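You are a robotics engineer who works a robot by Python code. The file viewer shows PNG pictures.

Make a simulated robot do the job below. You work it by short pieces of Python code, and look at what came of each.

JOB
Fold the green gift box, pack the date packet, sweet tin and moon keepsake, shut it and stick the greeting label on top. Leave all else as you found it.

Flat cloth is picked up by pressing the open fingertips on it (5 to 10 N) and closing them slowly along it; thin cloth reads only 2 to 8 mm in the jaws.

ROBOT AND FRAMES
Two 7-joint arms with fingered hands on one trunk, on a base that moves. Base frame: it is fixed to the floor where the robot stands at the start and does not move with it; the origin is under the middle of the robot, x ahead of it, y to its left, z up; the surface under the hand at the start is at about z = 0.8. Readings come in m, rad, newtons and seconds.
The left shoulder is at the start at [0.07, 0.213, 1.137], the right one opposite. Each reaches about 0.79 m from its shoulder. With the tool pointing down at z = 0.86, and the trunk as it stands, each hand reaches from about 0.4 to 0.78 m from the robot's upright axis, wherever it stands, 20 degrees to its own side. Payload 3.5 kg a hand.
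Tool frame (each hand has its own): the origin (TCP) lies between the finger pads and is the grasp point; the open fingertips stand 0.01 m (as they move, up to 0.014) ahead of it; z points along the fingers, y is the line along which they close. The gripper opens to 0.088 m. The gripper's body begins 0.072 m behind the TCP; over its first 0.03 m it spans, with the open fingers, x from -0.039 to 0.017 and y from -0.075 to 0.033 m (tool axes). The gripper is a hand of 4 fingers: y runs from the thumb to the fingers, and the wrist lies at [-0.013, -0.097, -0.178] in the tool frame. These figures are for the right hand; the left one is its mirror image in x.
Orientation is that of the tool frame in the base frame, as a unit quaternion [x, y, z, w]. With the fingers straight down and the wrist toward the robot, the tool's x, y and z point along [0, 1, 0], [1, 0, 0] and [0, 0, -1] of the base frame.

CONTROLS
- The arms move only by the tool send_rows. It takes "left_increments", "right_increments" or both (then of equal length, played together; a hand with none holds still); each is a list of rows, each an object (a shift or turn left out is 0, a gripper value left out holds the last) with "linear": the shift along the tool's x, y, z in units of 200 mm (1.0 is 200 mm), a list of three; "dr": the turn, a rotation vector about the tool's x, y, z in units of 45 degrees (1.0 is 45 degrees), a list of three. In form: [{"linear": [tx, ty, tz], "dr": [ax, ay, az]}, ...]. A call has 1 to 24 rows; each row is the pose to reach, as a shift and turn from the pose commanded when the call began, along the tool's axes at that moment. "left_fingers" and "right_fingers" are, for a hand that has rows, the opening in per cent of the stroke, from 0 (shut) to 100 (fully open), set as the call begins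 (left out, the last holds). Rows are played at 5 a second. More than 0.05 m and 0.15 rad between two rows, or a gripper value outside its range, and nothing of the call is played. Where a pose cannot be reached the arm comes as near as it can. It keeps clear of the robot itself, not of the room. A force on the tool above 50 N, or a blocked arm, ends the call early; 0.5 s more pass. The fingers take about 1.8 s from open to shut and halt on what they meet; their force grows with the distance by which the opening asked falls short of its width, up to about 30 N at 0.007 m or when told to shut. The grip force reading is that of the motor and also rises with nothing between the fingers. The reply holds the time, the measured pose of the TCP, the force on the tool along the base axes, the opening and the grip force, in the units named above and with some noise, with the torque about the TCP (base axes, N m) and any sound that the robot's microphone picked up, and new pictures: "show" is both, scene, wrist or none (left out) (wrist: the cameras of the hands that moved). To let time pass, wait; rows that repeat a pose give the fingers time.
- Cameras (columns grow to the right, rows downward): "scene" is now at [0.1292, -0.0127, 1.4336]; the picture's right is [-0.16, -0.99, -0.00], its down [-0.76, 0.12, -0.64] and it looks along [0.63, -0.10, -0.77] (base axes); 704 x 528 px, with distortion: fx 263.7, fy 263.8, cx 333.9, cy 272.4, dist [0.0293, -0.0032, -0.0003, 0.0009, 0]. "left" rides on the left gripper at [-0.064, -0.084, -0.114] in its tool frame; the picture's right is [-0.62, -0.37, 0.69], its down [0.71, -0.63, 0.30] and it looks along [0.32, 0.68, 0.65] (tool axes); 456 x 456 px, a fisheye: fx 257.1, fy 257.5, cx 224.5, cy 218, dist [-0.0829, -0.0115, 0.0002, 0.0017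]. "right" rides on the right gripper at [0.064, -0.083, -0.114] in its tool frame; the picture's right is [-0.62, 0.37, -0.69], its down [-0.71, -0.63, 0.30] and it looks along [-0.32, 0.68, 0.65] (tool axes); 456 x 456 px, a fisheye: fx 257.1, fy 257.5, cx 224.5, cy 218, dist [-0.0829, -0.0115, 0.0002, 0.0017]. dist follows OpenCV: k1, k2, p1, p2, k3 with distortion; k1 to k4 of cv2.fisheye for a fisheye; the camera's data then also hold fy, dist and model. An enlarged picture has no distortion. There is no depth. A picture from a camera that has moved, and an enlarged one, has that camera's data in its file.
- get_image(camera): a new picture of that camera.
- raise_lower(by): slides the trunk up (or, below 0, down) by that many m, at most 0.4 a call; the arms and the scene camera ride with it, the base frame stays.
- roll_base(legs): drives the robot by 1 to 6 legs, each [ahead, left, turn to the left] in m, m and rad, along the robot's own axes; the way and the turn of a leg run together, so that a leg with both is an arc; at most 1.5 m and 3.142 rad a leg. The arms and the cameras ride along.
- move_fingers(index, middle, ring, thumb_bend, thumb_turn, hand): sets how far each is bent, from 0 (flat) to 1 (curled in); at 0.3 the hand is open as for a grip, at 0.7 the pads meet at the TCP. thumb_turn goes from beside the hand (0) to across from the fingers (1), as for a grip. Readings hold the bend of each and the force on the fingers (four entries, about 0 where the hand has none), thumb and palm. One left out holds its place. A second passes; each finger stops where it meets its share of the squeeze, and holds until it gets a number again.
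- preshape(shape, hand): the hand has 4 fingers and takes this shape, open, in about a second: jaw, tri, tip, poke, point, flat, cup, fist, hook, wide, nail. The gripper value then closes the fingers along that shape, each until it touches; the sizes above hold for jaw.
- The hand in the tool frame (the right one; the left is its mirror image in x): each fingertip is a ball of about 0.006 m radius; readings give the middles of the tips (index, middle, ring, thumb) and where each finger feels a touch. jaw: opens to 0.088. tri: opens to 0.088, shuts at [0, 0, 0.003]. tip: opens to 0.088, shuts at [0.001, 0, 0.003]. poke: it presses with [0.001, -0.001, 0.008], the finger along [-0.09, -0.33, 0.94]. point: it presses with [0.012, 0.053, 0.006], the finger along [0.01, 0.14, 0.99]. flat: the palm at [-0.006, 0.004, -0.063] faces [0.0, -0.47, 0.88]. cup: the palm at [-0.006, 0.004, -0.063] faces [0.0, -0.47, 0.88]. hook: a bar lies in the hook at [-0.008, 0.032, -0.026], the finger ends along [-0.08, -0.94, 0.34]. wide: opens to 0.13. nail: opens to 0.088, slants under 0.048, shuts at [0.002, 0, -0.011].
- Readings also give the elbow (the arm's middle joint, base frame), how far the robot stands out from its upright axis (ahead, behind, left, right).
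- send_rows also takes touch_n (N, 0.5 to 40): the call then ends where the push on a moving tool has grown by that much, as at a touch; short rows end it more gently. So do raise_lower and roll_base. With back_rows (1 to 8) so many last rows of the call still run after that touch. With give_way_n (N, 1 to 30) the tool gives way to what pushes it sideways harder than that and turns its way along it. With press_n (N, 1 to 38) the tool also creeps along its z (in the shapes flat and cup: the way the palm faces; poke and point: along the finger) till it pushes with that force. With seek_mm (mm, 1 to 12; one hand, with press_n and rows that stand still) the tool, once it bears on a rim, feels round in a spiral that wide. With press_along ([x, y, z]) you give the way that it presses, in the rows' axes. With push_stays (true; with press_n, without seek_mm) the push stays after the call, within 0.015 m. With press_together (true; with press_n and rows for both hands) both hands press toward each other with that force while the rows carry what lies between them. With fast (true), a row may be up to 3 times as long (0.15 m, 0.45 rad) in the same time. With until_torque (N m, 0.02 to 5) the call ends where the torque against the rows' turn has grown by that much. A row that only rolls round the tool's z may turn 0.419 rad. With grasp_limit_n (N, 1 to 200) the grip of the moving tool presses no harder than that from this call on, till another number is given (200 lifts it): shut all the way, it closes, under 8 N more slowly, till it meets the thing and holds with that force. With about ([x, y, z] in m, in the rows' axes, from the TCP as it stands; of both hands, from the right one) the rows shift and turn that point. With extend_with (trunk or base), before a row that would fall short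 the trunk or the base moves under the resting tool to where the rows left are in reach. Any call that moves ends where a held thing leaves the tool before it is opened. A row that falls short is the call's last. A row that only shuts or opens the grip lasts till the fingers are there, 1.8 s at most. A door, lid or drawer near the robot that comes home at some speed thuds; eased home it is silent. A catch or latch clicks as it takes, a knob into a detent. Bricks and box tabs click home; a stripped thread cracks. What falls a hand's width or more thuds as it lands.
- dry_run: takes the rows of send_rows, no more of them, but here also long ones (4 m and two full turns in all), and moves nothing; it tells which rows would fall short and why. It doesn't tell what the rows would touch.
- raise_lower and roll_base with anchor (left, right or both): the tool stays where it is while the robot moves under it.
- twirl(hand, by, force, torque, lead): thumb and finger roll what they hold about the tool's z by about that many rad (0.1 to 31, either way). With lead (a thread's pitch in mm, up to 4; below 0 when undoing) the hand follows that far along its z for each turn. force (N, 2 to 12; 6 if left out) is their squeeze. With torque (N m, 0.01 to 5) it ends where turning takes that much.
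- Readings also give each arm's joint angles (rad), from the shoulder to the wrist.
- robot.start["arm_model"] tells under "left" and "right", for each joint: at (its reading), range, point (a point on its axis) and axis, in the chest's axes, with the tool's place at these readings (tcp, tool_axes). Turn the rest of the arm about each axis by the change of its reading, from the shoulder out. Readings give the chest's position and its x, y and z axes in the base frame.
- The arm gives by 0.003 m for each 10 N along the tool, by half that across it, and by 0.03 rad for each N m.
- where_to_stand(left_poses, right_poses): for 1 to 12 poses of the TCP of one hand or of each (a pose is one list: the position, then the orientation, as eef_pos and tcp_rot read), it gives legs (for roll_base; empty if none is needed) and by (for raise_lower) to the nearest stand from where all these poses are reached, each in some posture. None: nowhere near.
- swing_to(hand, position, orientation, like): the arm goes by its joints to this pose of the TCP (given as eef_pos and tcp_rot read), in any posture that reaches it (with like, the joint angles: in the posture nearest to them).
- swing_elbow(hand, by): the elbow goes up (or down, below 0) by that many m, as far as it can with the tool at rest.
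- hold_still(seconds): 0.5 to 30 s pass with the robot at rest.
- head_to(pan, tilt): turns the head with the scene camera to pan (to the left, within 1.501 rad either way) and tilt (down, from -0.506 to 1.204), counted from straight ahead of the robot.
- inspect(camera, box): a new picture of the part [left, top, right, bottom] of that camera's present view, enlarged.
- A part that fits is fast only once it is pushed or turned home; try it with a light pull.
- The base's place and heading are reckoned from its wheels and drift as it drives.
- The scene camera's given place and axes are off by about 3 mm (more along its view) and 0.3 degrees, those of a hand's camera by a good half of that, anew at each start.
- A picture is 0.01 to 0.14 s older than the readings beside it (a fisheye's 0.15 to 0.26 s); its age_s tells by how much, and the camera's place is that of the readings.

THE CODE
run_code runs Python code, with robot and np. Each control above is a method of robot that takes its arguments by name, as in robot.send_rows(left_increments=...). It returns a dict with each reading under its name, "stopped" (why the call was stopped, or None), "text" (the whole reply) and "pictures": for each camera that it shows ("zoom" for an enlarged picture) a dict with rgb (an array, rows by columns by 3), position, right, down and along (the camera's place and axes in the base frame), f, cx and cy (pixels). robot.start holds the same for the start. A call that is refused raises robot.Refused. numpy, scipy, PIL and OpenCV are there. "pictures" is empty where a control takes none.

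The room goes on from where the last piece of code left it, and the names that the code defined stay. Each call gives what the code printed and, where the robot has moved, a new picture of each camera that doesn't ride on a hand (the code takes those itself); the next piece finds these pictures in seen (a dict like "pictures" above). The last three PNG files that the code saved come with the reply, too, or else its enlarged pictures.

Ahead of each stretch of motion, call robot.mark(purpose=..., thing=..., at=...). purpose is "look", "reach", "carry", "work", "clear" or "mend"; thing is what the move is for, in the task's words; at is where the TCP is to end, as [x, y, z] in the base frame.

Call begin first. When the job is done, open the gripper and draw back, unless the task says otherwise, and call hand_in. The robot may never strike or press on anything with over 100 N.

Request:
begin()

```text
The code runs in /workdir/runs/start0.
t: 0.0
left_eef_pos: [0.4526, 0.1613, 0.9989]
left_tcp_rot: [0.707, 0.707, -0.001, -0.001]
left_force: [0.1, -0.7, -0.9]
left_ft_torque: [-0.01, -0.03, -0.01]
left_opening: 0.0876
left_gripper_force: 0.0
left_shape: jaw
left_bend: [0.3, 0.3, 0.3, 0.3, 0.97]
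left_finger forces: [0.0, 0.0, 0.0, 0.0, 0.0, 0.0]
left_fingertips: [[-0.0049, 0.0491, 0.0025], [0.0091, 0.0498, 0.0026], [0.023, 0.05, -0.0008], [0.0009, -0.05, 0.0005]]
left_joint angles: [2.859, -0.003, 0.188, 2.318, 0.148, 0.096, 0.129]
left_elbow: [0.179, 0.2066, 1.4089]
right_eef_pos: [0.4403, -0.2143, 1.02]
right_tcp_rot: [0.707, 0.707, 0.0, 0.0]
right_force: [-0.2, -0.5, 0.4]
right_ft_torque: [0.01, 0.01, 0.0]
right_opening: 0.0875
right_gripper_force: 0.0
right_shape: jaw
right_bend: [0.3, 0.3, 0.3, 0.3, 0.97]
right_finger forces: [0.1, 0.1, 0.0, 0.1, 0.1, 0.0]
right_fingertips: [[0.0048, 0.0488, 0.0026], [-0.009, 0.0498, 0.0033], [-0.0225, 0.0505, -0.0001], [-0.0002, -0.0501, 0.0009]]
right_joint angles: [2.916, 0.468, 0.316, 2.356, 0.539, 0.045, -0.122]
right_elbow: [0.1564, -0.3372, 1.3907]
trunk travel left (down, up): [-0.7, 0.14]
robot x, y, heading: [0.0037, 0.0008, -0.002]
stands out: [0.517, 0.265, 0.266, 0.408]
chest position: [0.0016, -0.0006, 1.1369]
chest axes: [[1.0, 0.0, -0.0023], [0.0, 1.0, 0.0005], [0.0023, -0.0005, 1.0]]
head pan, tilt: [-0.157, 0.874]
at 0 s; pictures: scene
```

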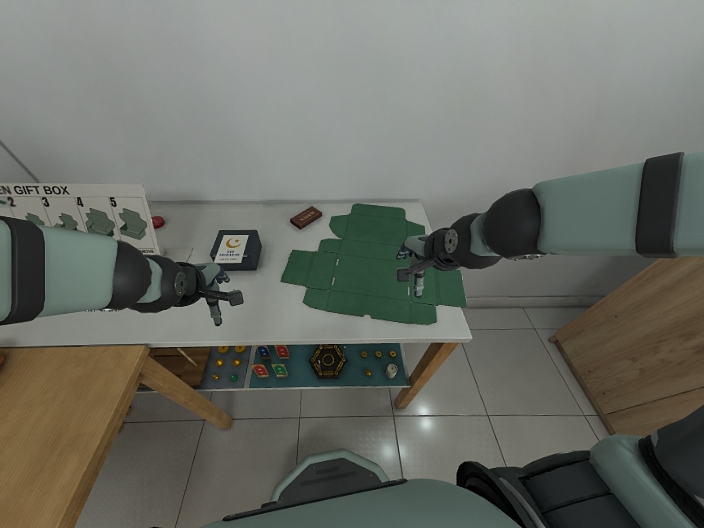

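```python
import numpy as np, cv2
from PIL import Image
print(robot.start.keys())
print(robot.start['arm_model'])
r=robot.inspect(camera='scene',box=[270,185,480,345])
Image.fromarray(r['pictures']['zoom']['rgb']).save('a.png')
print({k:v for k,v in r['pictures']['zoom'].items() if k!='rgb'})
r=robot.inspect(camera='scene',box=[0,170,180,320])
Image.fromarray(r['pictures']['zoom']['rgb']).save('b.png')
r=robot.inspect(camera='scene',box=[140,190,340,340])
Image.fromarray(r['pictures']['zoom']['rgb']).save('c.png')
```

```text
dict_keys(['stopped', 'text', 't', 'left_eef_pos', 'left_tcp_rot', 'left_force', 'left_ft_torque', 'left_opening', 'left_gripper_force', 'left_shape', 'left_bend', 'left_finger forces', 'left_fingertips', 'left_joint angles', 'left_elbow', 'right_eef_pos', 'right_tcp_rot', 'right_force', 'right_ft_torque', 'right_opening', 'right_gripper_force', 'right_shape', 'right_bend', 'right_finger forces', 'right_fingertips', 'right_joint angles', 'right_elbow', 'trunk travel left (down, up)', 'robot x, y, heading', 'stands out', 'chest position', 'chest axes', 'head pan, tilt', 'pictures', 'arm_model'])
{'left': {'at': [2.85867, -0.00279, 0.18762, 2.3171, 0.14923, 0.09582, 0.12968], 'range': [[-1.15192, 2.96706], [-0.40143, 2.56563], [-2.56563, 2.56563], [0.03491, 2.51327], [-1.46608, 1.46608], [-2.00713, 2.00713], [-3.00197, 3.00197]], 'point': [[0.0674, 0.146, 0.0002], [0.0674, 0.2135, 0.0002], [0.0919, 0.2133, 0.0853], [0.1764, 0.2074, 0.2759], [0.3127, 0.1736, 0.1021], [0.3508, 0.1745, 0.0406], [0.384, 0.1745, -0.0032]], 'axis': [[0.0, -1.0, 0.0005], [-0.9609, 0.0001, 0.2769], [-0.2769, 0.0023, -0.9609], [0.18, 0.9824, -0.0495], [0.8441, -0.1284, 0.5206], [-0.103, -0.9916, -0.0777], [-0.6046, 0.0004, 0.7965]], 'slides': [False, False, False, False, False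, False, False], 'tcp': [0.4483, 0.1618, -0.1369], 'tool_axes': [[0.0, 1.0, -0.0005], [1.0, 0.0, 0.0035], [0.0035, -0.0005, -1.0]]}, 'right': {'at': [2.9161, 0.46705, 0.31556, 2.35602, 0.53948, 0.04608, -0.1227], 'range': [[-1.15192, 2.96706], [-0.40143, 2.56563], [-2.56563, 2.56563], [0.03491, 2.51327], [-1.46608, 1.46608], [-2.00713, 2.00713], [-3.00197, 3.00197]], 'point': [[0.0674, -0.1448, 0.0004], [0.0674, -0.2123, 0.0004], [0.0849, -0.2522, 0.0775], [0.1534, -0.3371, 0.2553], [0.2962, -0.2267, 0.1235], [0.3373, -0.2264, 0.064], [0.3706, -0.2264, 0.0202]], 'axis': [[0.0, -1.0, 0.0005], [0.9752, -0.0001, -0.2213], [0.1976, -0.4499, 0.871], [-0.2079, 0.849, 0.4857], [-0.817, 0.1223, -0.5636], [-0.0979, -0.9925, -0.0734], [0.6053, -0.0009, -0.796]], 'slides': [False, False, False, False, False, False, False], 'tcp': [0.435, -0.2139, -0.1134], 'tool_axes': [[0.0006, 1.0, -0.0006], [1.0, -0.0006, 0.0043], [0.0043, -0.0006, -1.0]]}}
{'position': array([ 0.1292, -0.0127,  1.4336]), 'right': array([-1.558e-01, -9.878e-01, -1.000e-04]), 'down': array([-0.7597,  0.1199, -0.6391]), 'along': array([ 0.6313, -0.0995, -0.7691]), 'f': 868.6, 'cx': 218.8, 'cy': 286.5, 'age_s': 0.097}
at 0 s; pictures: a.png, b.png, c.png
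```

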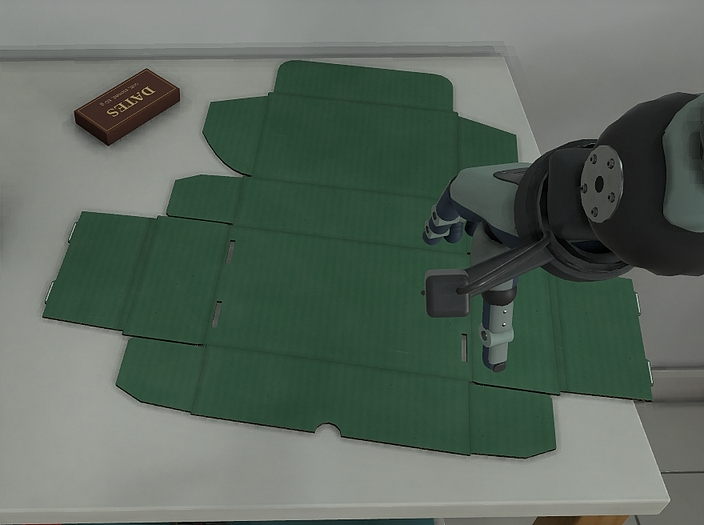

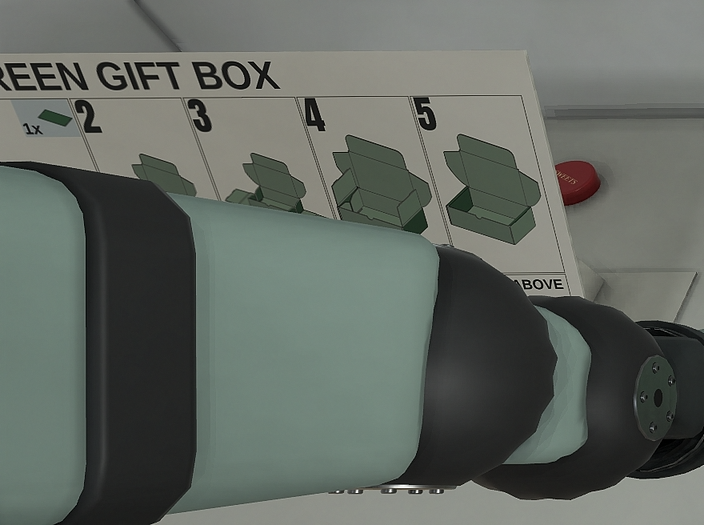

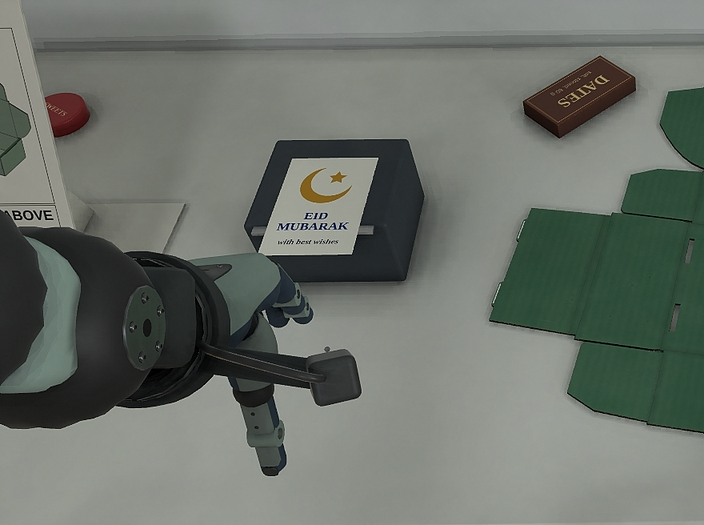

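```python
r=robot.get_image(camera='left'); L0=r['pictures']['left']; Image.fromarray(L0['rgb']).resize((912,912)).save('a.png')
print({k:v for k,v in L0.items() if k!='rgb'})
r=robot.get_image(camera='right'); R0=r['pictures']['right']; Image.fromarray(R0['rgb']).resize((912,912)).save('b.png')
print({k:v for k,v in R0.items() if k!='rgb'})
S0=robot.start['pictures']['scene']
print({k:v for k,v in S0.items() if k!='rgb'})
```

```text
{'position': array([0.3697, 0.0958, 1.1108]), 'right': array([-0.3696, -0.6194, -0.6926]), 'down': array([-0.631 ,  0.7145, -0.3023]), 'along': array([ 0.6821,  0.3252, -0.655 ]), 'f': 257.1, 'cx': 224.5, 'cy': 218.0, 'fy': 257.5, 'dist': array([-0.0829, -0.0115,  0.0002,  0.0017]), 'model': 'fisheye', 'age_s': 0.187}
{'position': array([ 0.3558, -0.1513,  1.136 ]), 'right': array([ 0.3687, -0.6188,  0.6936]), 'down': array([-0.6315, -0.7144, -0.3017]), 'along': array([ 0.6821, -0.3267, -0.6542]), 'f': 257.1, 'cx': 224.5, 'cy': 218.0, 'fy': 257.5, 'dist': array([-0.0829, -0.0115,  0.0002,  0.0017]), 'model': 'fisheye', 'age_s': 0.211}
{'position': array([ 0.1292, -0.0127,  1.4336]), 'right': array([-1.558e-01, -9.878e-01, -1.000e-04]), 'down': array([-0.7597,  0.1199, -0.6391]), 'along': array([ 0.6313, -0.0995, -0.7691]), 'f': 263.7, 'cx': 333.9, 'cy': 272.4, 'fy': 263.8, 'dist': array([ 0.0293, -0.0032, -0.0003,  0.0009,  0.    ]), 'model': 'radial', 'age_s': 0.097}
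at 0 s; pictures: a.png, b.png
```

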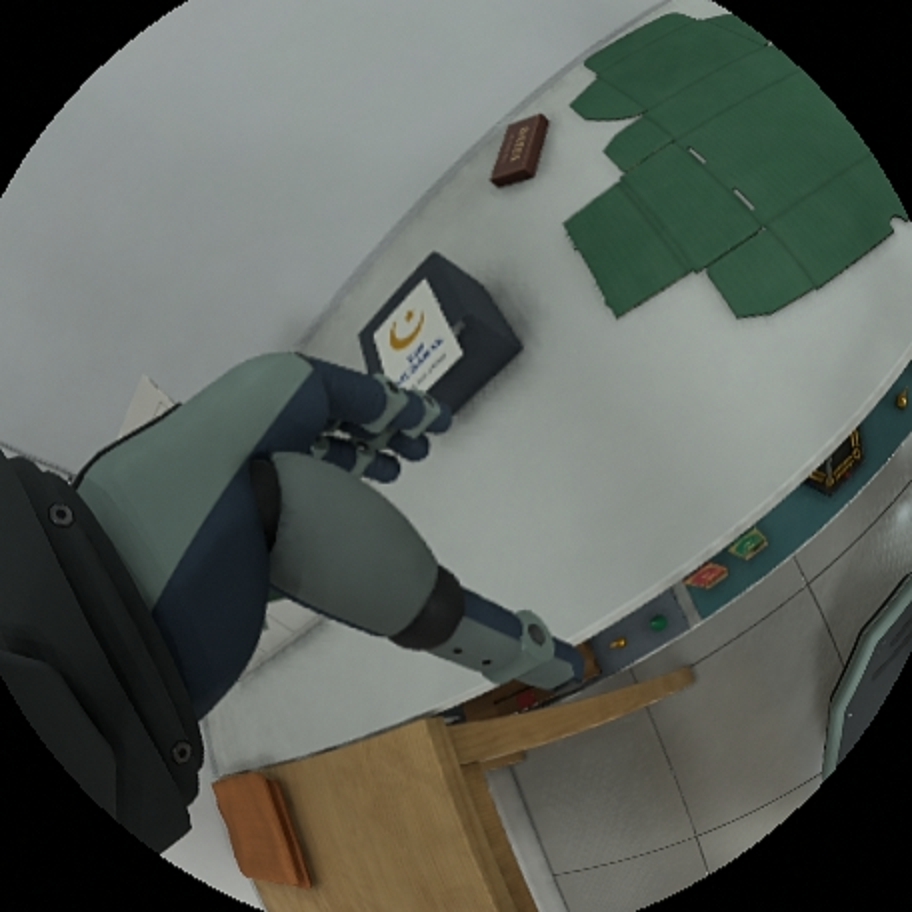

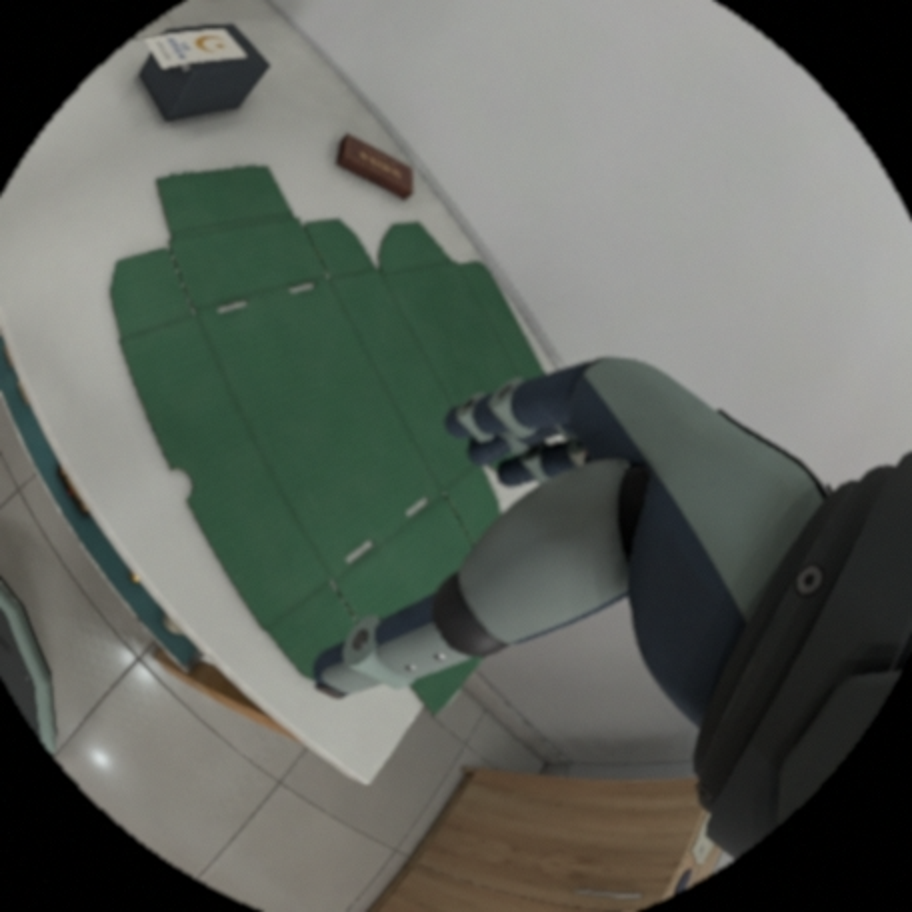

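```python
robot.mark(purpose='look',thing='instruction card, sweet tin and moon keepsake',at=[0.4526,0.1613,0.9989])
r=robot.head_to(pan=0.7,tilt=0.8)
S1=r['pictures']['scene']
print({k:v for k,v in S1.items() if k!='rgb'})
Image.fromarray(S1['rgb']).resize((1408,1056),Image.LANCZOS).save('a.png')
```

```text
{'position': array([0.1149, 0.0513, 1.4395]), 'right': array([ 0.6445, -0.7646, -0.0018]), 'down': array([-0.5505, -0.4624, -0.6951]), 'along': array([ 0.5306,  0.449 , -0.7189]), 'f': 263.7, 'cx': 333.9, 'cy': 272.4, 'fy': 263.8, 'dist': array([ 0.0293, -0.0032, -0.0003,  0.0009,  0.    ]), 'model': 'radial', 'age_s': 0.072}
at 2 s; pictures: scene, a.png
```

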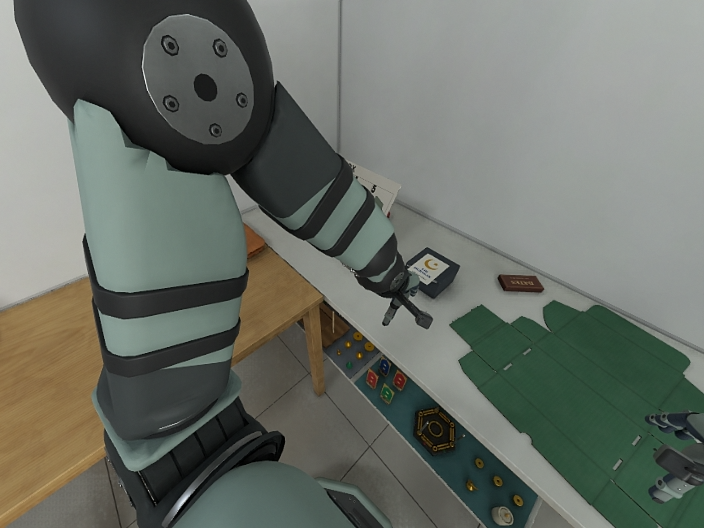

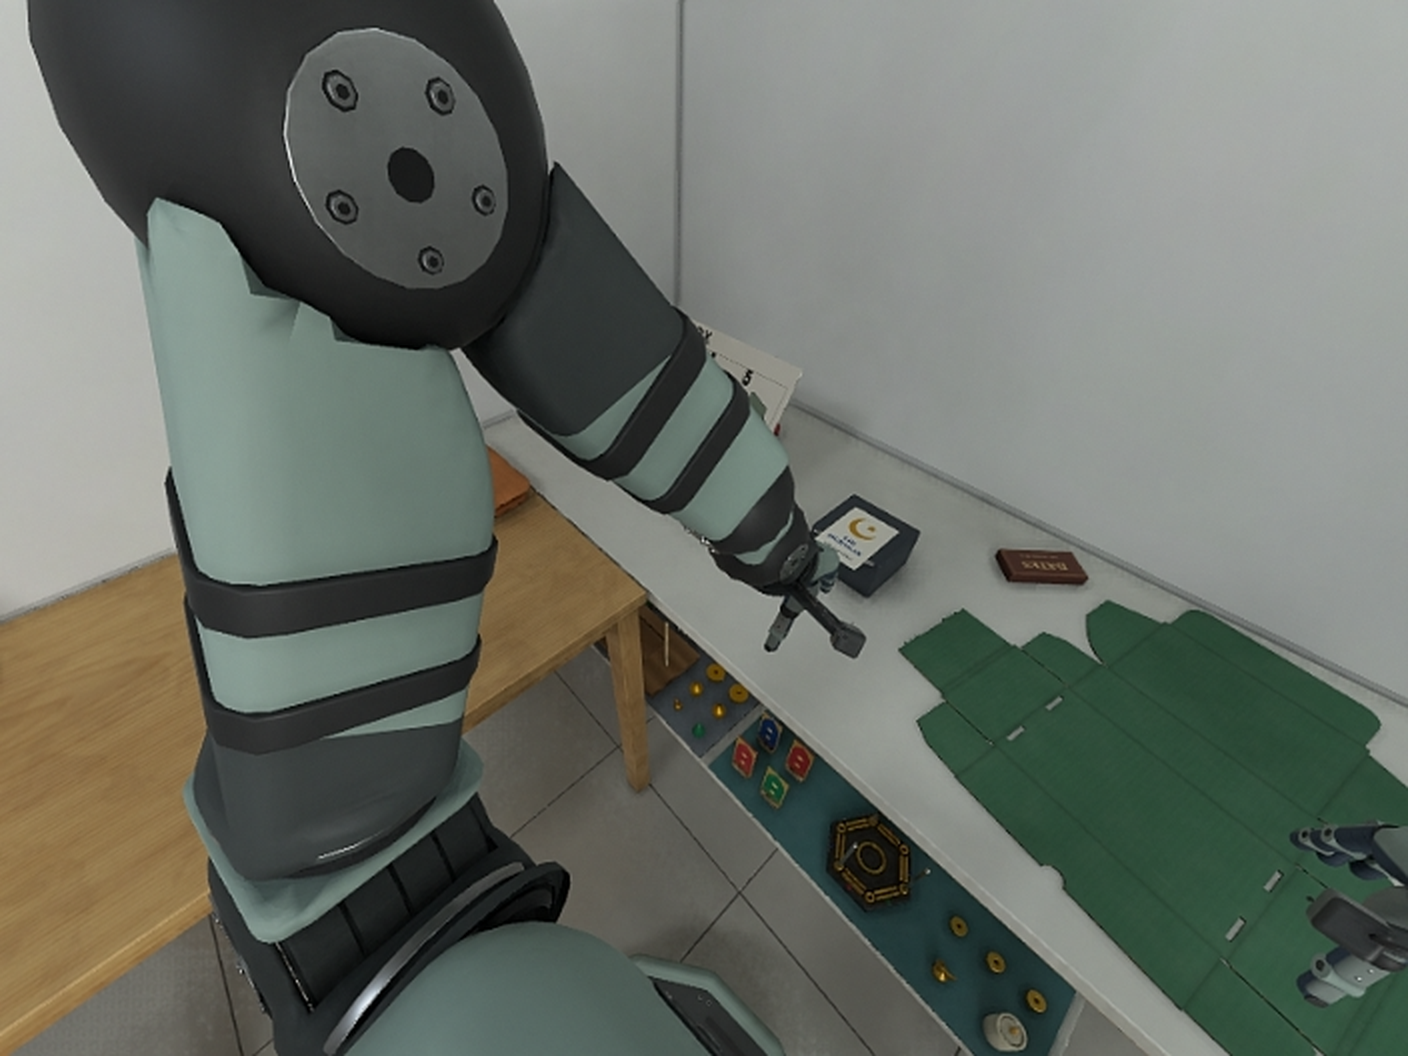

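```python
from scipy.spatial.transform import Rotation as Rot
def camR(c): 
    M=np.array([c['right'],c['down'],c['along']],float)
    u,s,vt=np.linalg.svd(M); return u@vt
def project(c,P):
    P=np.asarray(P,float); sh=P.shape[:-1]; P=P.reshape(-1,3)
    Q=(P-np.array(c['position']))@camR(c).T
    fx=c['f']; fy=c.get('fy',fx); m=c.get('model')
    if m=='fisheye':
        r=np.hypot(Q[:,0],Q[:,1])+1e-12; th=np.arctan2(r,Q[:,2]); k=c['dist']
        td=th*(1+k[0]*th**2+k[1]*th**4+k[2]*th**6+k[3]*th**8)
        x=Q[:,0]/r*td; y=Q[:,1]/r*td
    else:
        z=np.maximum(Q[:,2],1e-4); x=Q[:,0]/z; y=Q[:,1]/z
        if m=='radial':
            k1,k2,p1,p2,k3=c['dist']; r2=np.minimum(x*x+y*y,5); f=1+k1*r2+k2*r2**2+k3*r2**3
            x,y=x*f+2*p1*x*y+p2*(r2+2*x*x), y*f+p1*(r2+2*y*y)+2*p2*x*y
    return np.stack([fx*x+c['cx'],fy*y+c['cy']],-1).reshape(sh+(2,))
def ray(c,u,v):
    fx=c['f']; fy=c.get('fy',fx); m=c.get('model')
    x=(u-c['cx'])/fx; y=(v-c['cy'])/fy
    if m=='fisheye':
        td=np.hypot(x,y)+1e-12; th=td; k=c['dist']
        for i in range(30): th=td/(1+k[0]*th**2+k[1]*th**4+k[2]*th**6+k[3]*th**8)
        d=np.array([x/td*np.sin(th),y/td*np.sin(th),np.cos(th)])
    elif m=='radial':
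        K=np.array([[fx,0,c['cx']],[0,fy,c['cy']],[0,0,1]])
        p=cv2.undistortPoints(np.array([[[u,v]]],float),K,np.array(c['dist'],float))[0,0]; d=np.array([p[0],p[1],1])
    else: d=np.array([x,y,1])
    d=camR(c).T@d; return d/np.linalg.norm(d)
def onz(c,u,v,z):
    d=ray(c,u,v); p=np.array(c['position']); return p+d*(z-p[2])/d[2]
def tri(obs):
    A=np.zeros((3,3)); b=np.zeros(3); rs=[]
    for c,u,v in obs:
        d=ray(c,u,v); M=np.eye(3)-np.outer(d,d); A+=M; b+=M@np.array(c['position']); rs.append((M,np.array(c['position'])))
    P=np.linalg.solve(A,b); return P.round(4),[round(float(np.linalg.norm(M@(P-p))),4) for M,p in rs]
def ortho(c,z,x0,x1,y0,y1,res=0.0005,grid=0.05,gain=1.0):
    xs=np.arange(x1,x0,-res); ys=np.arange(y1,y0,-res)
    X,Y=np.meshgrid(xs,ys,indexing='ij'); P=np.stack([X,Y,np.full_like(X,z)],-1)
    uv=project(c,P).astype(np.float32)
    im=cv2.remap(c['rgb'],uv[...,0],uv[...,1],cv2.INTER_CUBIC)
    im=np.clip(im.astype(float)*gain,0,255).astype(np.uint8)
    if grid:
        o=im.copy()
        for x in np.arange(np.ceil(x0/grid)*grid,x1,grid):
            r=int(round((x1-x)/res)); cv2.line(o,(0,r),(im.shape[1],r),(255,255,0),1); cv2.putText(im,'%.2f'%x,(2,r-2),0,0.45,(255,0,0),1);cv2.putText(o,'%.2f'%x,(2,r-2),0,0.45,(255,0,0),1)
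        for y in np.arange(np.ceil(y0/grid)*grid,y1,grid):
            r=int(round((y1-y)/res)); cv2.line(o,(r,0),(r,im.shape[0]),(255,255,0),1); cv2.putText(im,'%.2f'%y,(r+2,12),0,0.45,(255,0,0),1);cv2.putText(o,'%.2f'%y,(r+2,12),0,0.45,(255,0,0),1)
        im=cv2.addWeighted(im,0.7,o,0.3,0)
    return im
def save(im,n,s=1):
    if isinstance(im,dict): im=im['rgb']
    I=Image.fromarray(im)
    if s!=1: I=I.resize((int(I.width*s),int(I.height*s)),Image.LANCZOS)
    I.save(n)
def zoom(cam,box):
    return robot.inspect(camera=cam,box=[int(b) for b in box])['pictures']['zoom']
# slots, corners
print(tri([(S0,270+232/704*210,185+252/704*210),(S1,1054/2,703/2),(L0,697/2,155/2),(R0,301/2,289/2)]))
print(tri([(S0,270+217/704*210,185+314/704*210),(S1,1016/2,734/2),(L0,743/2,199/2),(R0,232/2,307/2)]))
print(tri([(S0,270+464/704*210,185+348/704*210),(S1,1236/2,929/2),(R0,358/2,551/2)]))
print(tri([(S0,270+43/704*210,185+317/704*210),(S1,899/2,650/2),(L0,617/2,317/2),(R0,157/2,179/2)]))
Z1=zoom('scene',[420,260,704,528])
save(ortho(S0,0.8,0.3,0.85,-0.45,0.3,res=0.0006),'a.png')
save(ortho(Z1,0.8,0.3,0.85,-0.45,0.3,res=0.0006),'b.png')
save(ortho(R0,0.8,0.3,0.85,-0.45,0.3,res=0.0006),'c.png')
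```

```text
(array([ 0.6946, -0.1159,  0.7957]), [0.0065, 0.0022, 0.0011, 0.0039])
(array([ 0.6186, -0.09  ,  0.7975]), [0.0068, 0.0017, 0.0016, 0.0036])
(array([ 0.5199, -0.2817,  0.8414]), [0.0042, 0.0032, 0.0019])
(array([0.6413, 0.068 , 0.798 ]), [0.0062, 0.0021, 0.0021, 0.0022])
at 2 s; pictures: a.png, b.png, c.png
```

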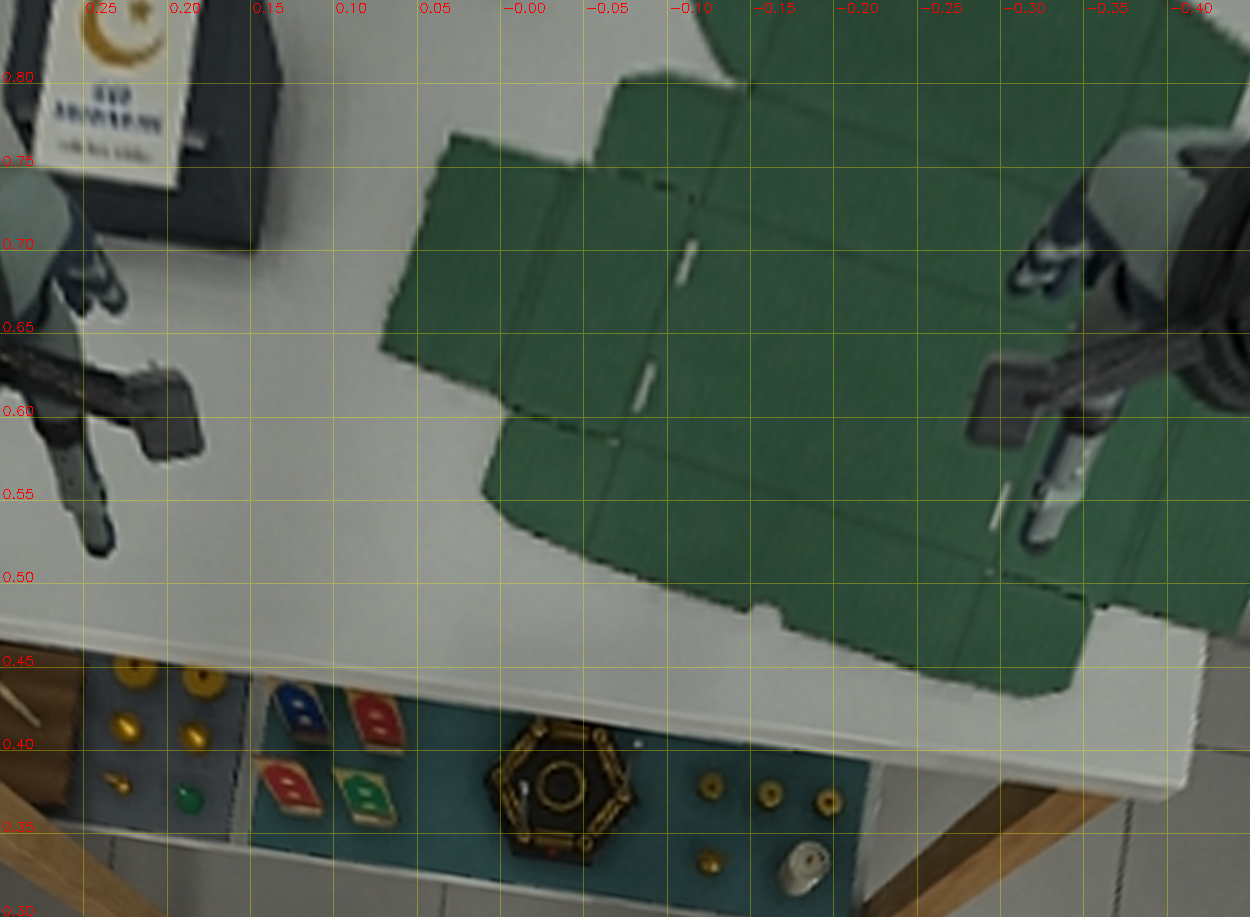

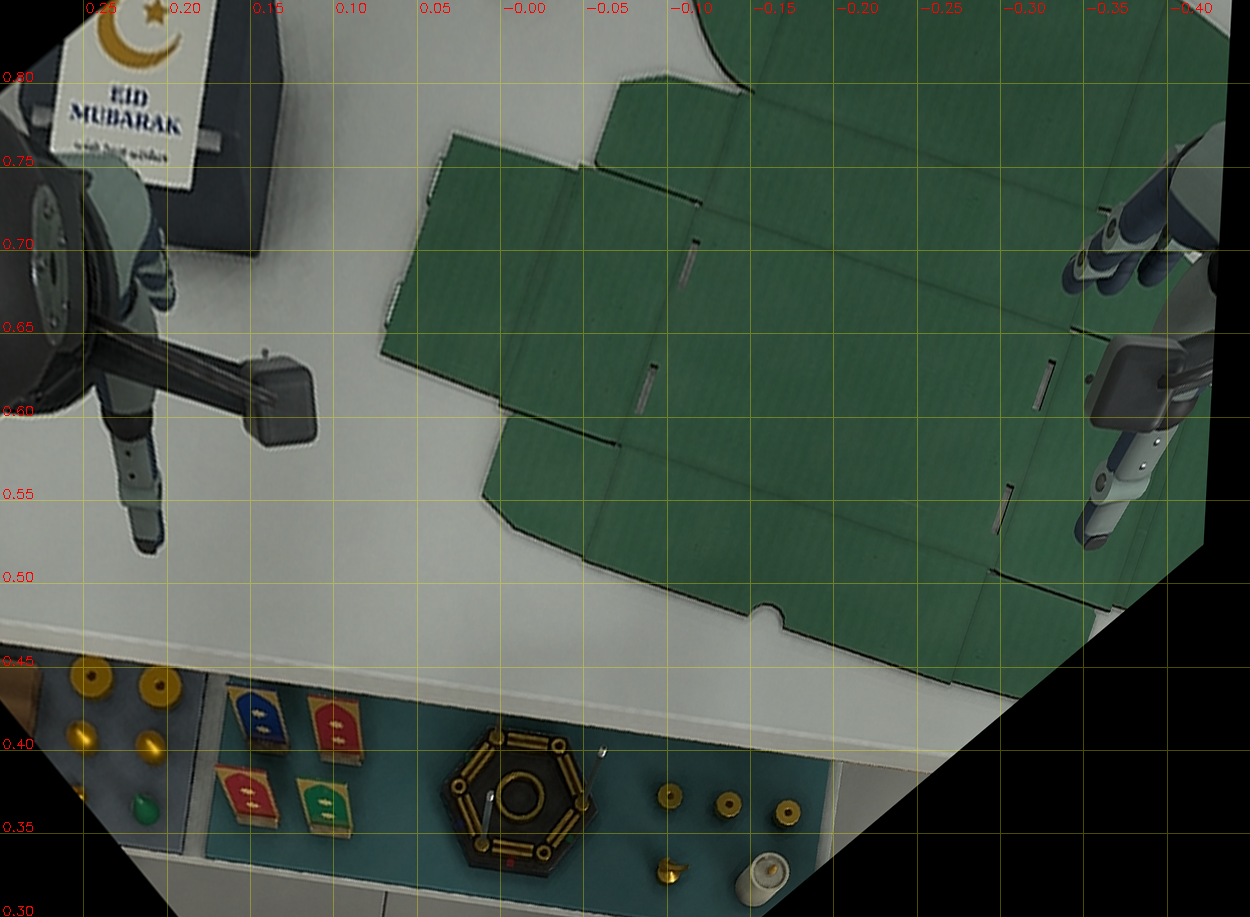

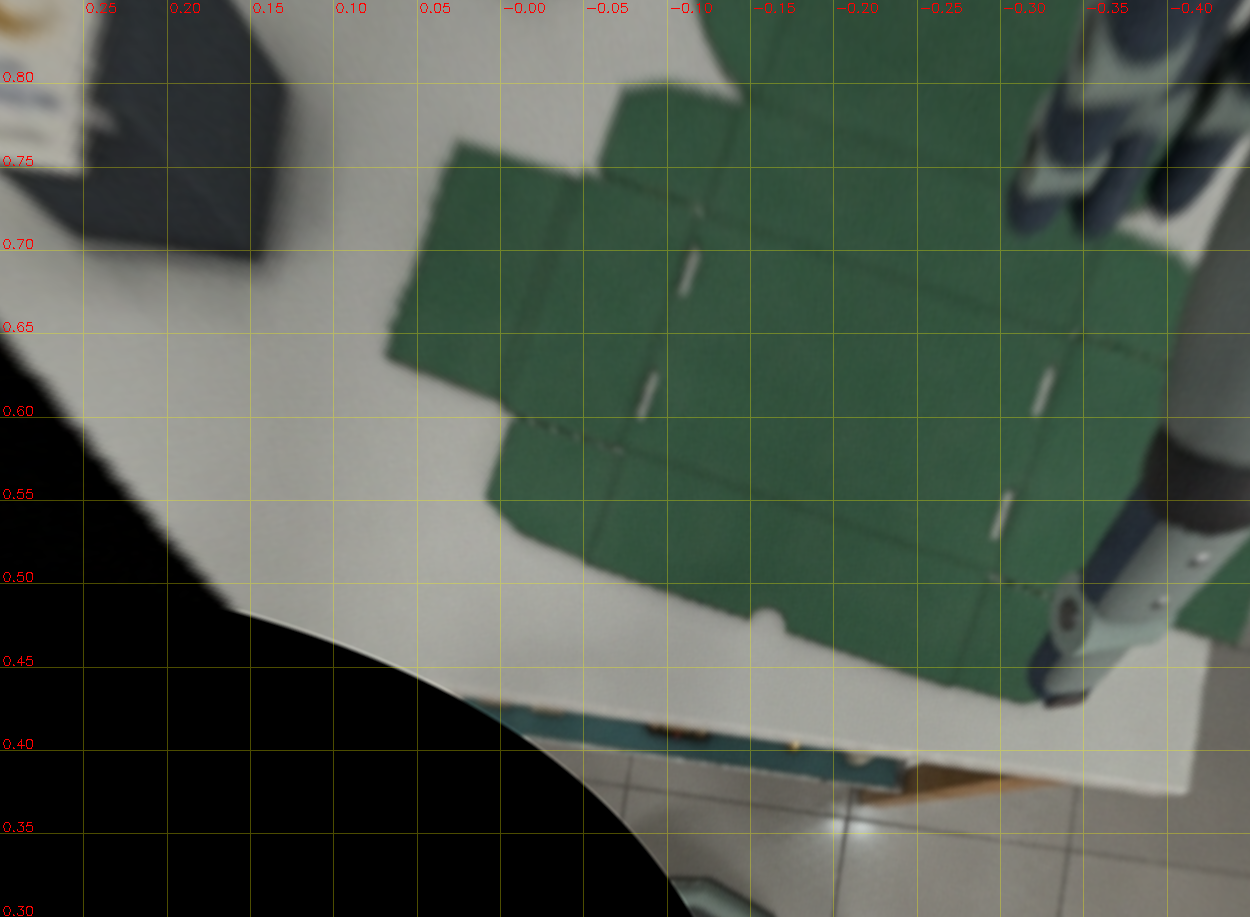

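```python
ZL=zoom('left',[270,0,456,186]); save(ZL,'a.png')
Z2=zoom('scene',[440,290,580,400]); save(Z2,'b.png')
Z3=zoom('scene',[450,370,590,480]); save(Z3,'c.png')
print({k:v for k,v in ZL.items() if k!='rgb'}, ZL['rgb'].shape)
```

```text
{'position': array([0.37  , 0.096 , 1.1107]), 'right': array([-0.3704, -0.6191, -0.6924]), 'down': array([-0.6313,  0.7146, -0.3013]), 'along': array([ 0.6814,  0.3255, -0.6556]), 'f': 226.0, 'cx': -28.8, 'cy': 484.4, 'age_s': 0.161} (456, 456, 3)
at 2 s; pictures: a.png, b.png, c.png
```

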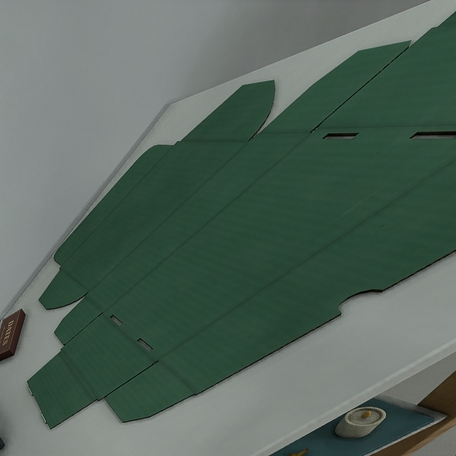

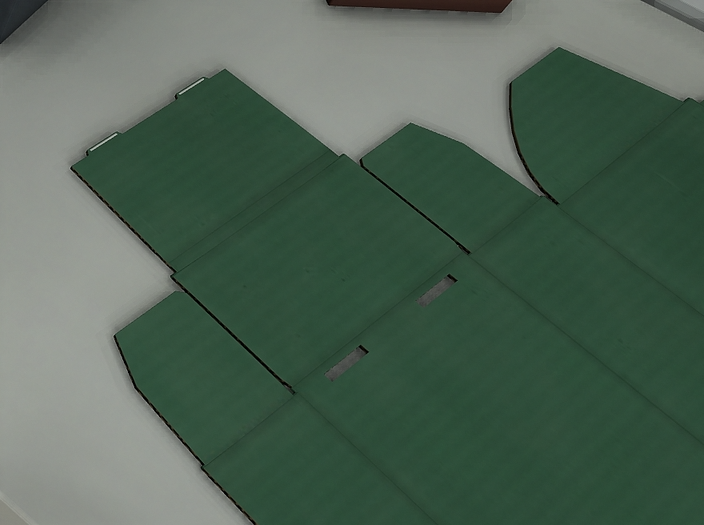

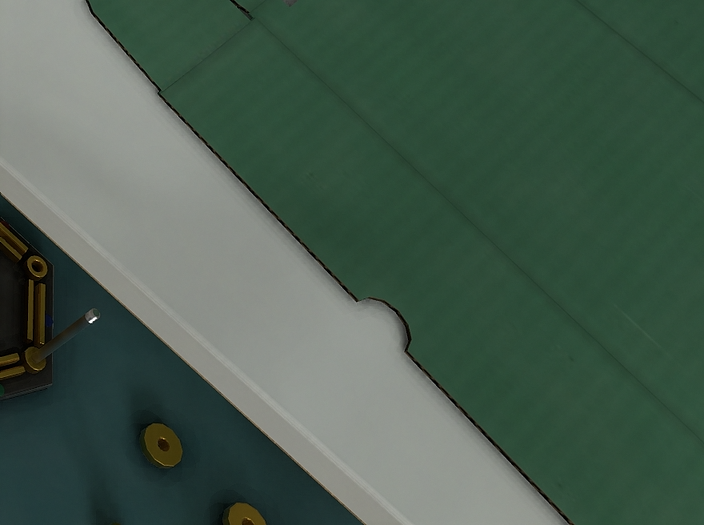

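```python
Z4=zoom('scene',[560,390,704,510]); save(Z4,'c.png')
zt=0.802
print(onz(Z2,294,393,zt),onz(Z2,469,253,zt))
def orthoF(c,O,yaw,z,u0,u1,v0,v1,res=0.0005,grid=0.02,gain=1.5):
    # F frame: v ahead, u to the left
    V=np.array([np.cos(yaw),np.sin(yaw),0]);U=np.array([-np.sin(yaw),np.cos(yaw),0])
    vs=np.arange(v1,v0,-res); us=np.arange(u1,u0,-res)
    A,B=np.meshgrid(vs,us,indexing='ij'); P=np.array([O[0],O[1],z])+A[...,None]*V+B[...,None]*U
    uv=project(c,P).astype(np.float32)
    im=cv2.remap(c['rgb'],uv[...,0],uv[...,1],cv2.INTER_CUBIC)
    im=np.clip(im.astype(float)*gain,0,255).astype(np.uint8)
    if grid:
        o=im.copy()
        for x in np.arange(np.ceil(v0/grid)*grid,v1,grid):
            r=int(round((v1-x)/res)); cv2.line(o,(0,r),(im.shape[1],r),(255,255,0),1)
            for q in (im,o): cv2.putText(q,'%d'%round(x*1000),(2,r-2),0,0.4,(255,0,0),1)
        for y in np.arange(np.ceil(u0/grid)*grid,u1,grid):
            r=int(round((u1-y)/res)); cv2.line(o,(r,0),(r,im.shape[0]),(255,255,0),1)
            for q in (im,o): cv2.putText(q,'%d'%round(y*1000),(r+2,12),0,0.4,(255,0,0),1)
        im=cv2.addWeighted(im,0.8,o,0.2,0)
    return im
Z5=zoom('scene',[440,285,704,528])
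save(orthoF(Z5,[0.616,-0.205],np.radians(-18.8),zt,-0.3,0.3,-0.2,0.4),'a.png')
save(orthoF(ZL,[0.616,-0.205],np.radians(-18.8),zt,-0.3,0.3,-0.2,0.4),'b.png')
```

```text
[ 0.58086791 -0.07198857  0.802     ] [ 0.72555962 -0.12072331  0.802     ]
at 2 s; pictures: c.png, a.png, b.png
```

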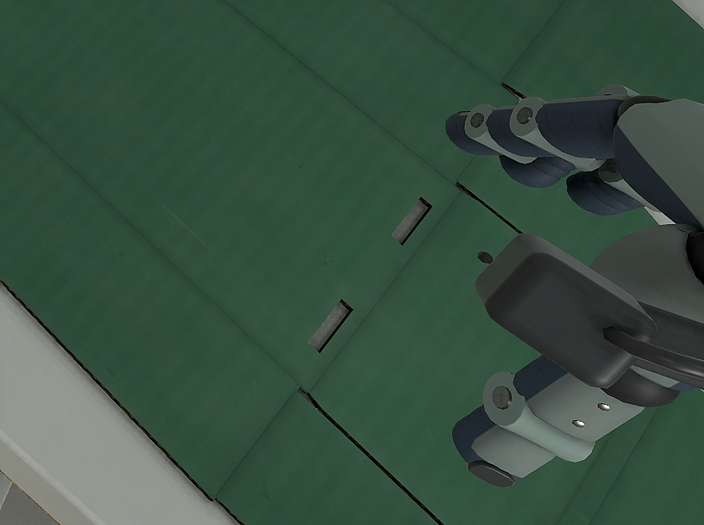

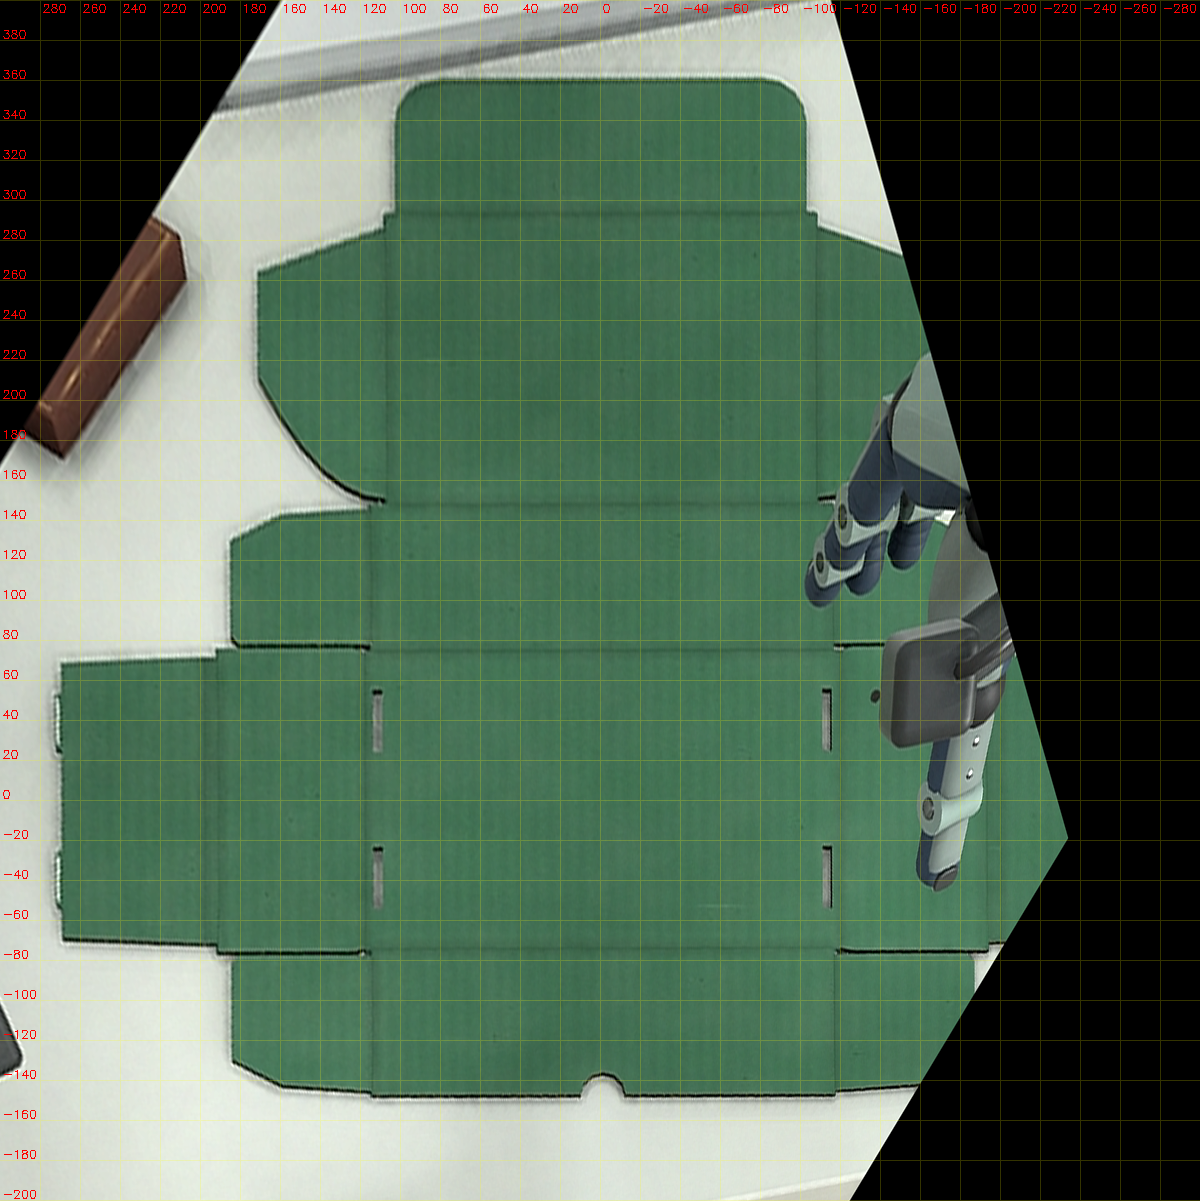

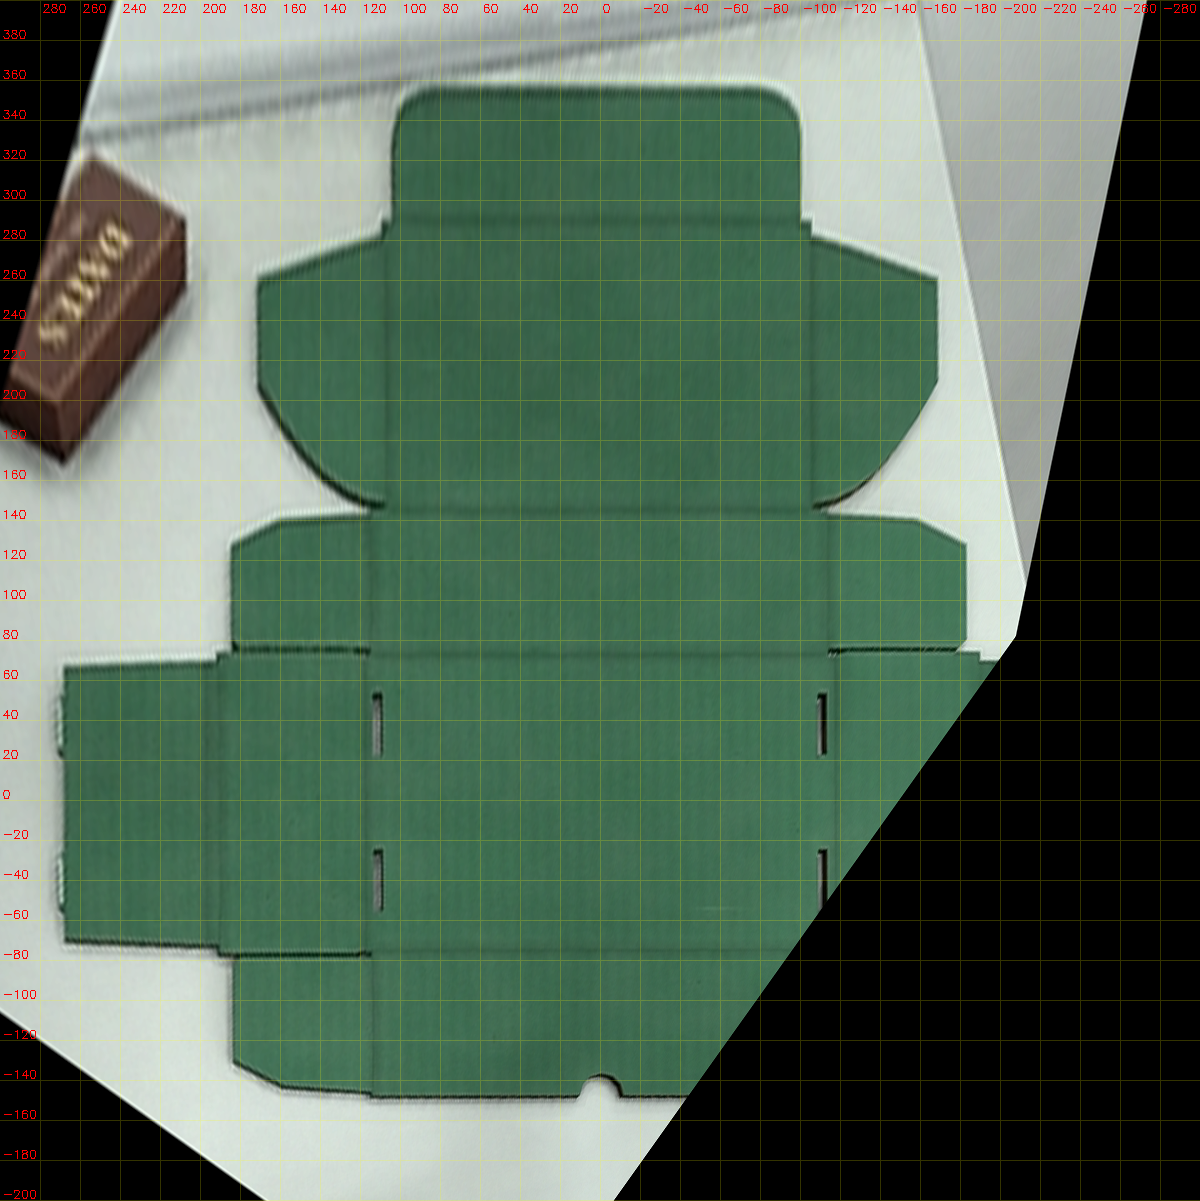

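```python
print(tri([(S0,143,183),(S1,401,185),(L0,73,187)]))
print('tin',onz(S0,156,222,0.81))
AM=robot.start['arm_model']
def fk(side,q,pts=False):
    m=AM[side]; Rm=np.eye(3); t=np.zeros(3); P=[]; A=[]
    for i in range(7):
        a=np.array(m['axis'][i]); a=a/np.linalg.norm(a); p=np.array(m['point'][i])
        P.append(Rm@p+t); A.append(Rm@a)
        Ri=Rot.from_rotvec(a*(q[i]-m['at'][i])).as_matrix()
        t=t+Rm@(p-Ri@p); Rm=Rm@Ri
    T=np.array(m['tool_axes']).T
    u,s,vt=np.linalg.svd(T); T=u@vt
    if pts: return Rm@np.array(m['tcp'])+t, Rm@T, np.array(P), np.array(A)
    return Rm@np.array(m['tcp'])+t, Rm@T
def ik(side,p,Rt,q0,it=150,qpref=None,k=0.0):
    m=AM[side]; lo,hi=np.array(m['range']).T; q=np.array(q0,float)
    for i in range(it):
        pp,RR,P,A=fk(side,q,True)
        e=np.r_[p-pp,0.25*Rot.from_matrix(Rt@RR.T).as_rotvec()]
        J=np.vstack([np.cross(A,pp-P).T,0.25*A.T])
        free=np.ones(7)
        for _ in range(3):
            Jf=J*free
            Jp=Jf.T@np.linalg.inv(Jf@Jf.T+2e-4*np.eye(6))
            dq=Jp@e
            if k and i<it-15:
                g=-((q-(lo+hi)/2)/((hi-lo)/2))**5 if qpref is None else (np.array(qpref)-q)
                dq+=k*(np.eye(7)-Jp@Jf)@(g*free)
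            bad=((q+dq<lo+0.02)&(dq<0))|((q+dq>hi-0.02)&(dq>0))
            if not (bad&(free>0)).any(): break
            free[bad]=0
        n=np.abs(dq).max()
        if n>0.2: dq*=0.2/n
        q=np.clip(q+dq,lo+0.01,hi-0.01)
        if np.linalg.norm(e)<1e-4 and (not k or i>=it-15): break
    pp,RR=fk(side,q)
    return q,np.linalg.norm(p-pp),np.linalg.norm(Rot.from_matrix(Rt@RR.T).as_rotvec())
st=robot.start
ch=np.array(st['chest position'])
q0=st['left_joint angles']; p0,R0m=fk('left',q0)
for q2 in [0,0.4,0.8,1.2,1.6]:
    qp=np.array(q0); qp[1]=q2
    q=np.array(q0)
    q,e1,e2=ik('left',p0,R0m,qp)
    P=fk('left',q,True)[2]+ch
    print(q.round(2),round(e1,4),P[3].round(3),project(S0,P[3]).round(),project(S1,P[3]).round(),project(S1,P[5]).round())
```

```text
(array([0.7969, 0.3679, 1.0591]), [0.0019, 0.0019, 0.0002])
tin [0.97395502 0.50332341 0.81      ]
[ 2.86 -0.    0.19  2.32  0.15  0.1   0.13] 0.0 [0.178 0.207 1.413] [-2163.   301.] [162.  78.] [377. 269.]
[2.83 0.12 0.28 2.32 0.3  0.1  0.1 ] 0.0 [0.185 0.239 1.409] [-2112.   308.] [149.  76.] [377. 269.]
[2.79 0.22 0.38 2.31 0.43 0.11 0.08] 0.0 [0.193 0.267 1.401] [-1806.   318.] [147.  83.] [377. 269.]
[2.75 0.31 0.46 2.31 0.55 0.11 0.06] 0.0 [0.2   0.289 1.392] [-1504.   326.] [150.  93.] [377. 269.]
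[2.7  0.39 0.56 2.31 0.67 0.12 0.04] 0.0 [0.209 0.312 1.379] [-1212.   333.] [157. 105.] [377. 269.]
at 2 s; pictures: none, as the robot has not moved
```

```python
Rdown=np.array([[0,1,0],[1,0,0],[0,0,-1.]]).T
def Rz(a): return Rot.from_euler('z',a,degrees=True).as_matrix()
def ori(yaw,pitch=0,roll=0):
    # yaw: heading of tool y (deg, base frame); pitch>0: fingers point ahead (along heading); roll>0: fingers point to the left of heading
    return Rz(yaw)@Rot.from_euler('y',-pitch,degrees=True).as_matrix()@Rot.from_euler('x',roll,degrees=True).as_matrix()@Rdown
CAMT={}
for s,c in (('left',L0),('right',R0)):
    p=np.array(st[s+'_eef_pos']); Rm=Rot.from_quat(st[s+'_tcp_rot']).as_matrix()
    CAMT[s]=(Rm.T@(c['position']-p),camR(c)@Rm)
def vcam(s,p,Rm):
    c=dict(L0); o,A=CAMT[s]; B=A@Rm.T
    c.update(position=p+Rm@o,right=B[0],down=B[1],along=B[2]); return c
card=np.array([[0.797,0.368,1.059],[0.85,0.85,1.059],[0.78,0.85,0.82],[0.73,0.37,0.82]])
for yaw,pitch in [(30,0),(45,0),(55,0),(35,15),(45,15),(45,25)]:
    p=np.array([0.4526,0.1613,0.999]); c=vcam('left',p,ori(yaw,pitch))
    q,e1,e2=ik('left',p-ch,ori(yaw,pitch),q0)
    print(yaw,pitch,project(c,card).round().tolist(),q.round(2),round(e1,4))
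```

```text
30 0 [[123.0, 89.0], [67.0, 177.0], [120.0, 217.0], [214.0, 167.0]] [ 2.85 -0.24  0.31  2.23  0.37 -0.13  0.79] 0.0
45 0 [[158.0, 46.0], [92.0, 121.0], [141.0, 164.0], [242.0, 133.0]] [ 2.79 -0.24  0.4   2.15  0.56 -0.3   1.01] 0.0
55 0 [[184.0, 20.0], [113.0, 85.0], [160.0, 131.0], [263.0, 114.0]] [ 2.73 -0.22  0.47  2.08  0.72 -0.41  1.11] 0.0
35 15 [[177.0, 99.0], [118.0, 178.0], [167.0, 226.0], [261.0, 186.0]] [ 2.78 -0.31  0.53  2.31  0.77  0.02  1.09] 0.0
45 15 [[199.0, 72.0], [139.0, 144.0], [185.0, 193.0], [280.0, 165.0]] [ 2.69 -0.29  0.61  2.21  0.95 -0.15  1.16] 0.0
45 25 [[227.0, 92.0], [169.0, 163.0], [213.0, 215.0], [305.0, 188.0]] [ 2.87 -0.    0.14  2.42  0.35  0.32  0.69] 0.0617
at 2 s; pictures: none, as the robot has not moved
```

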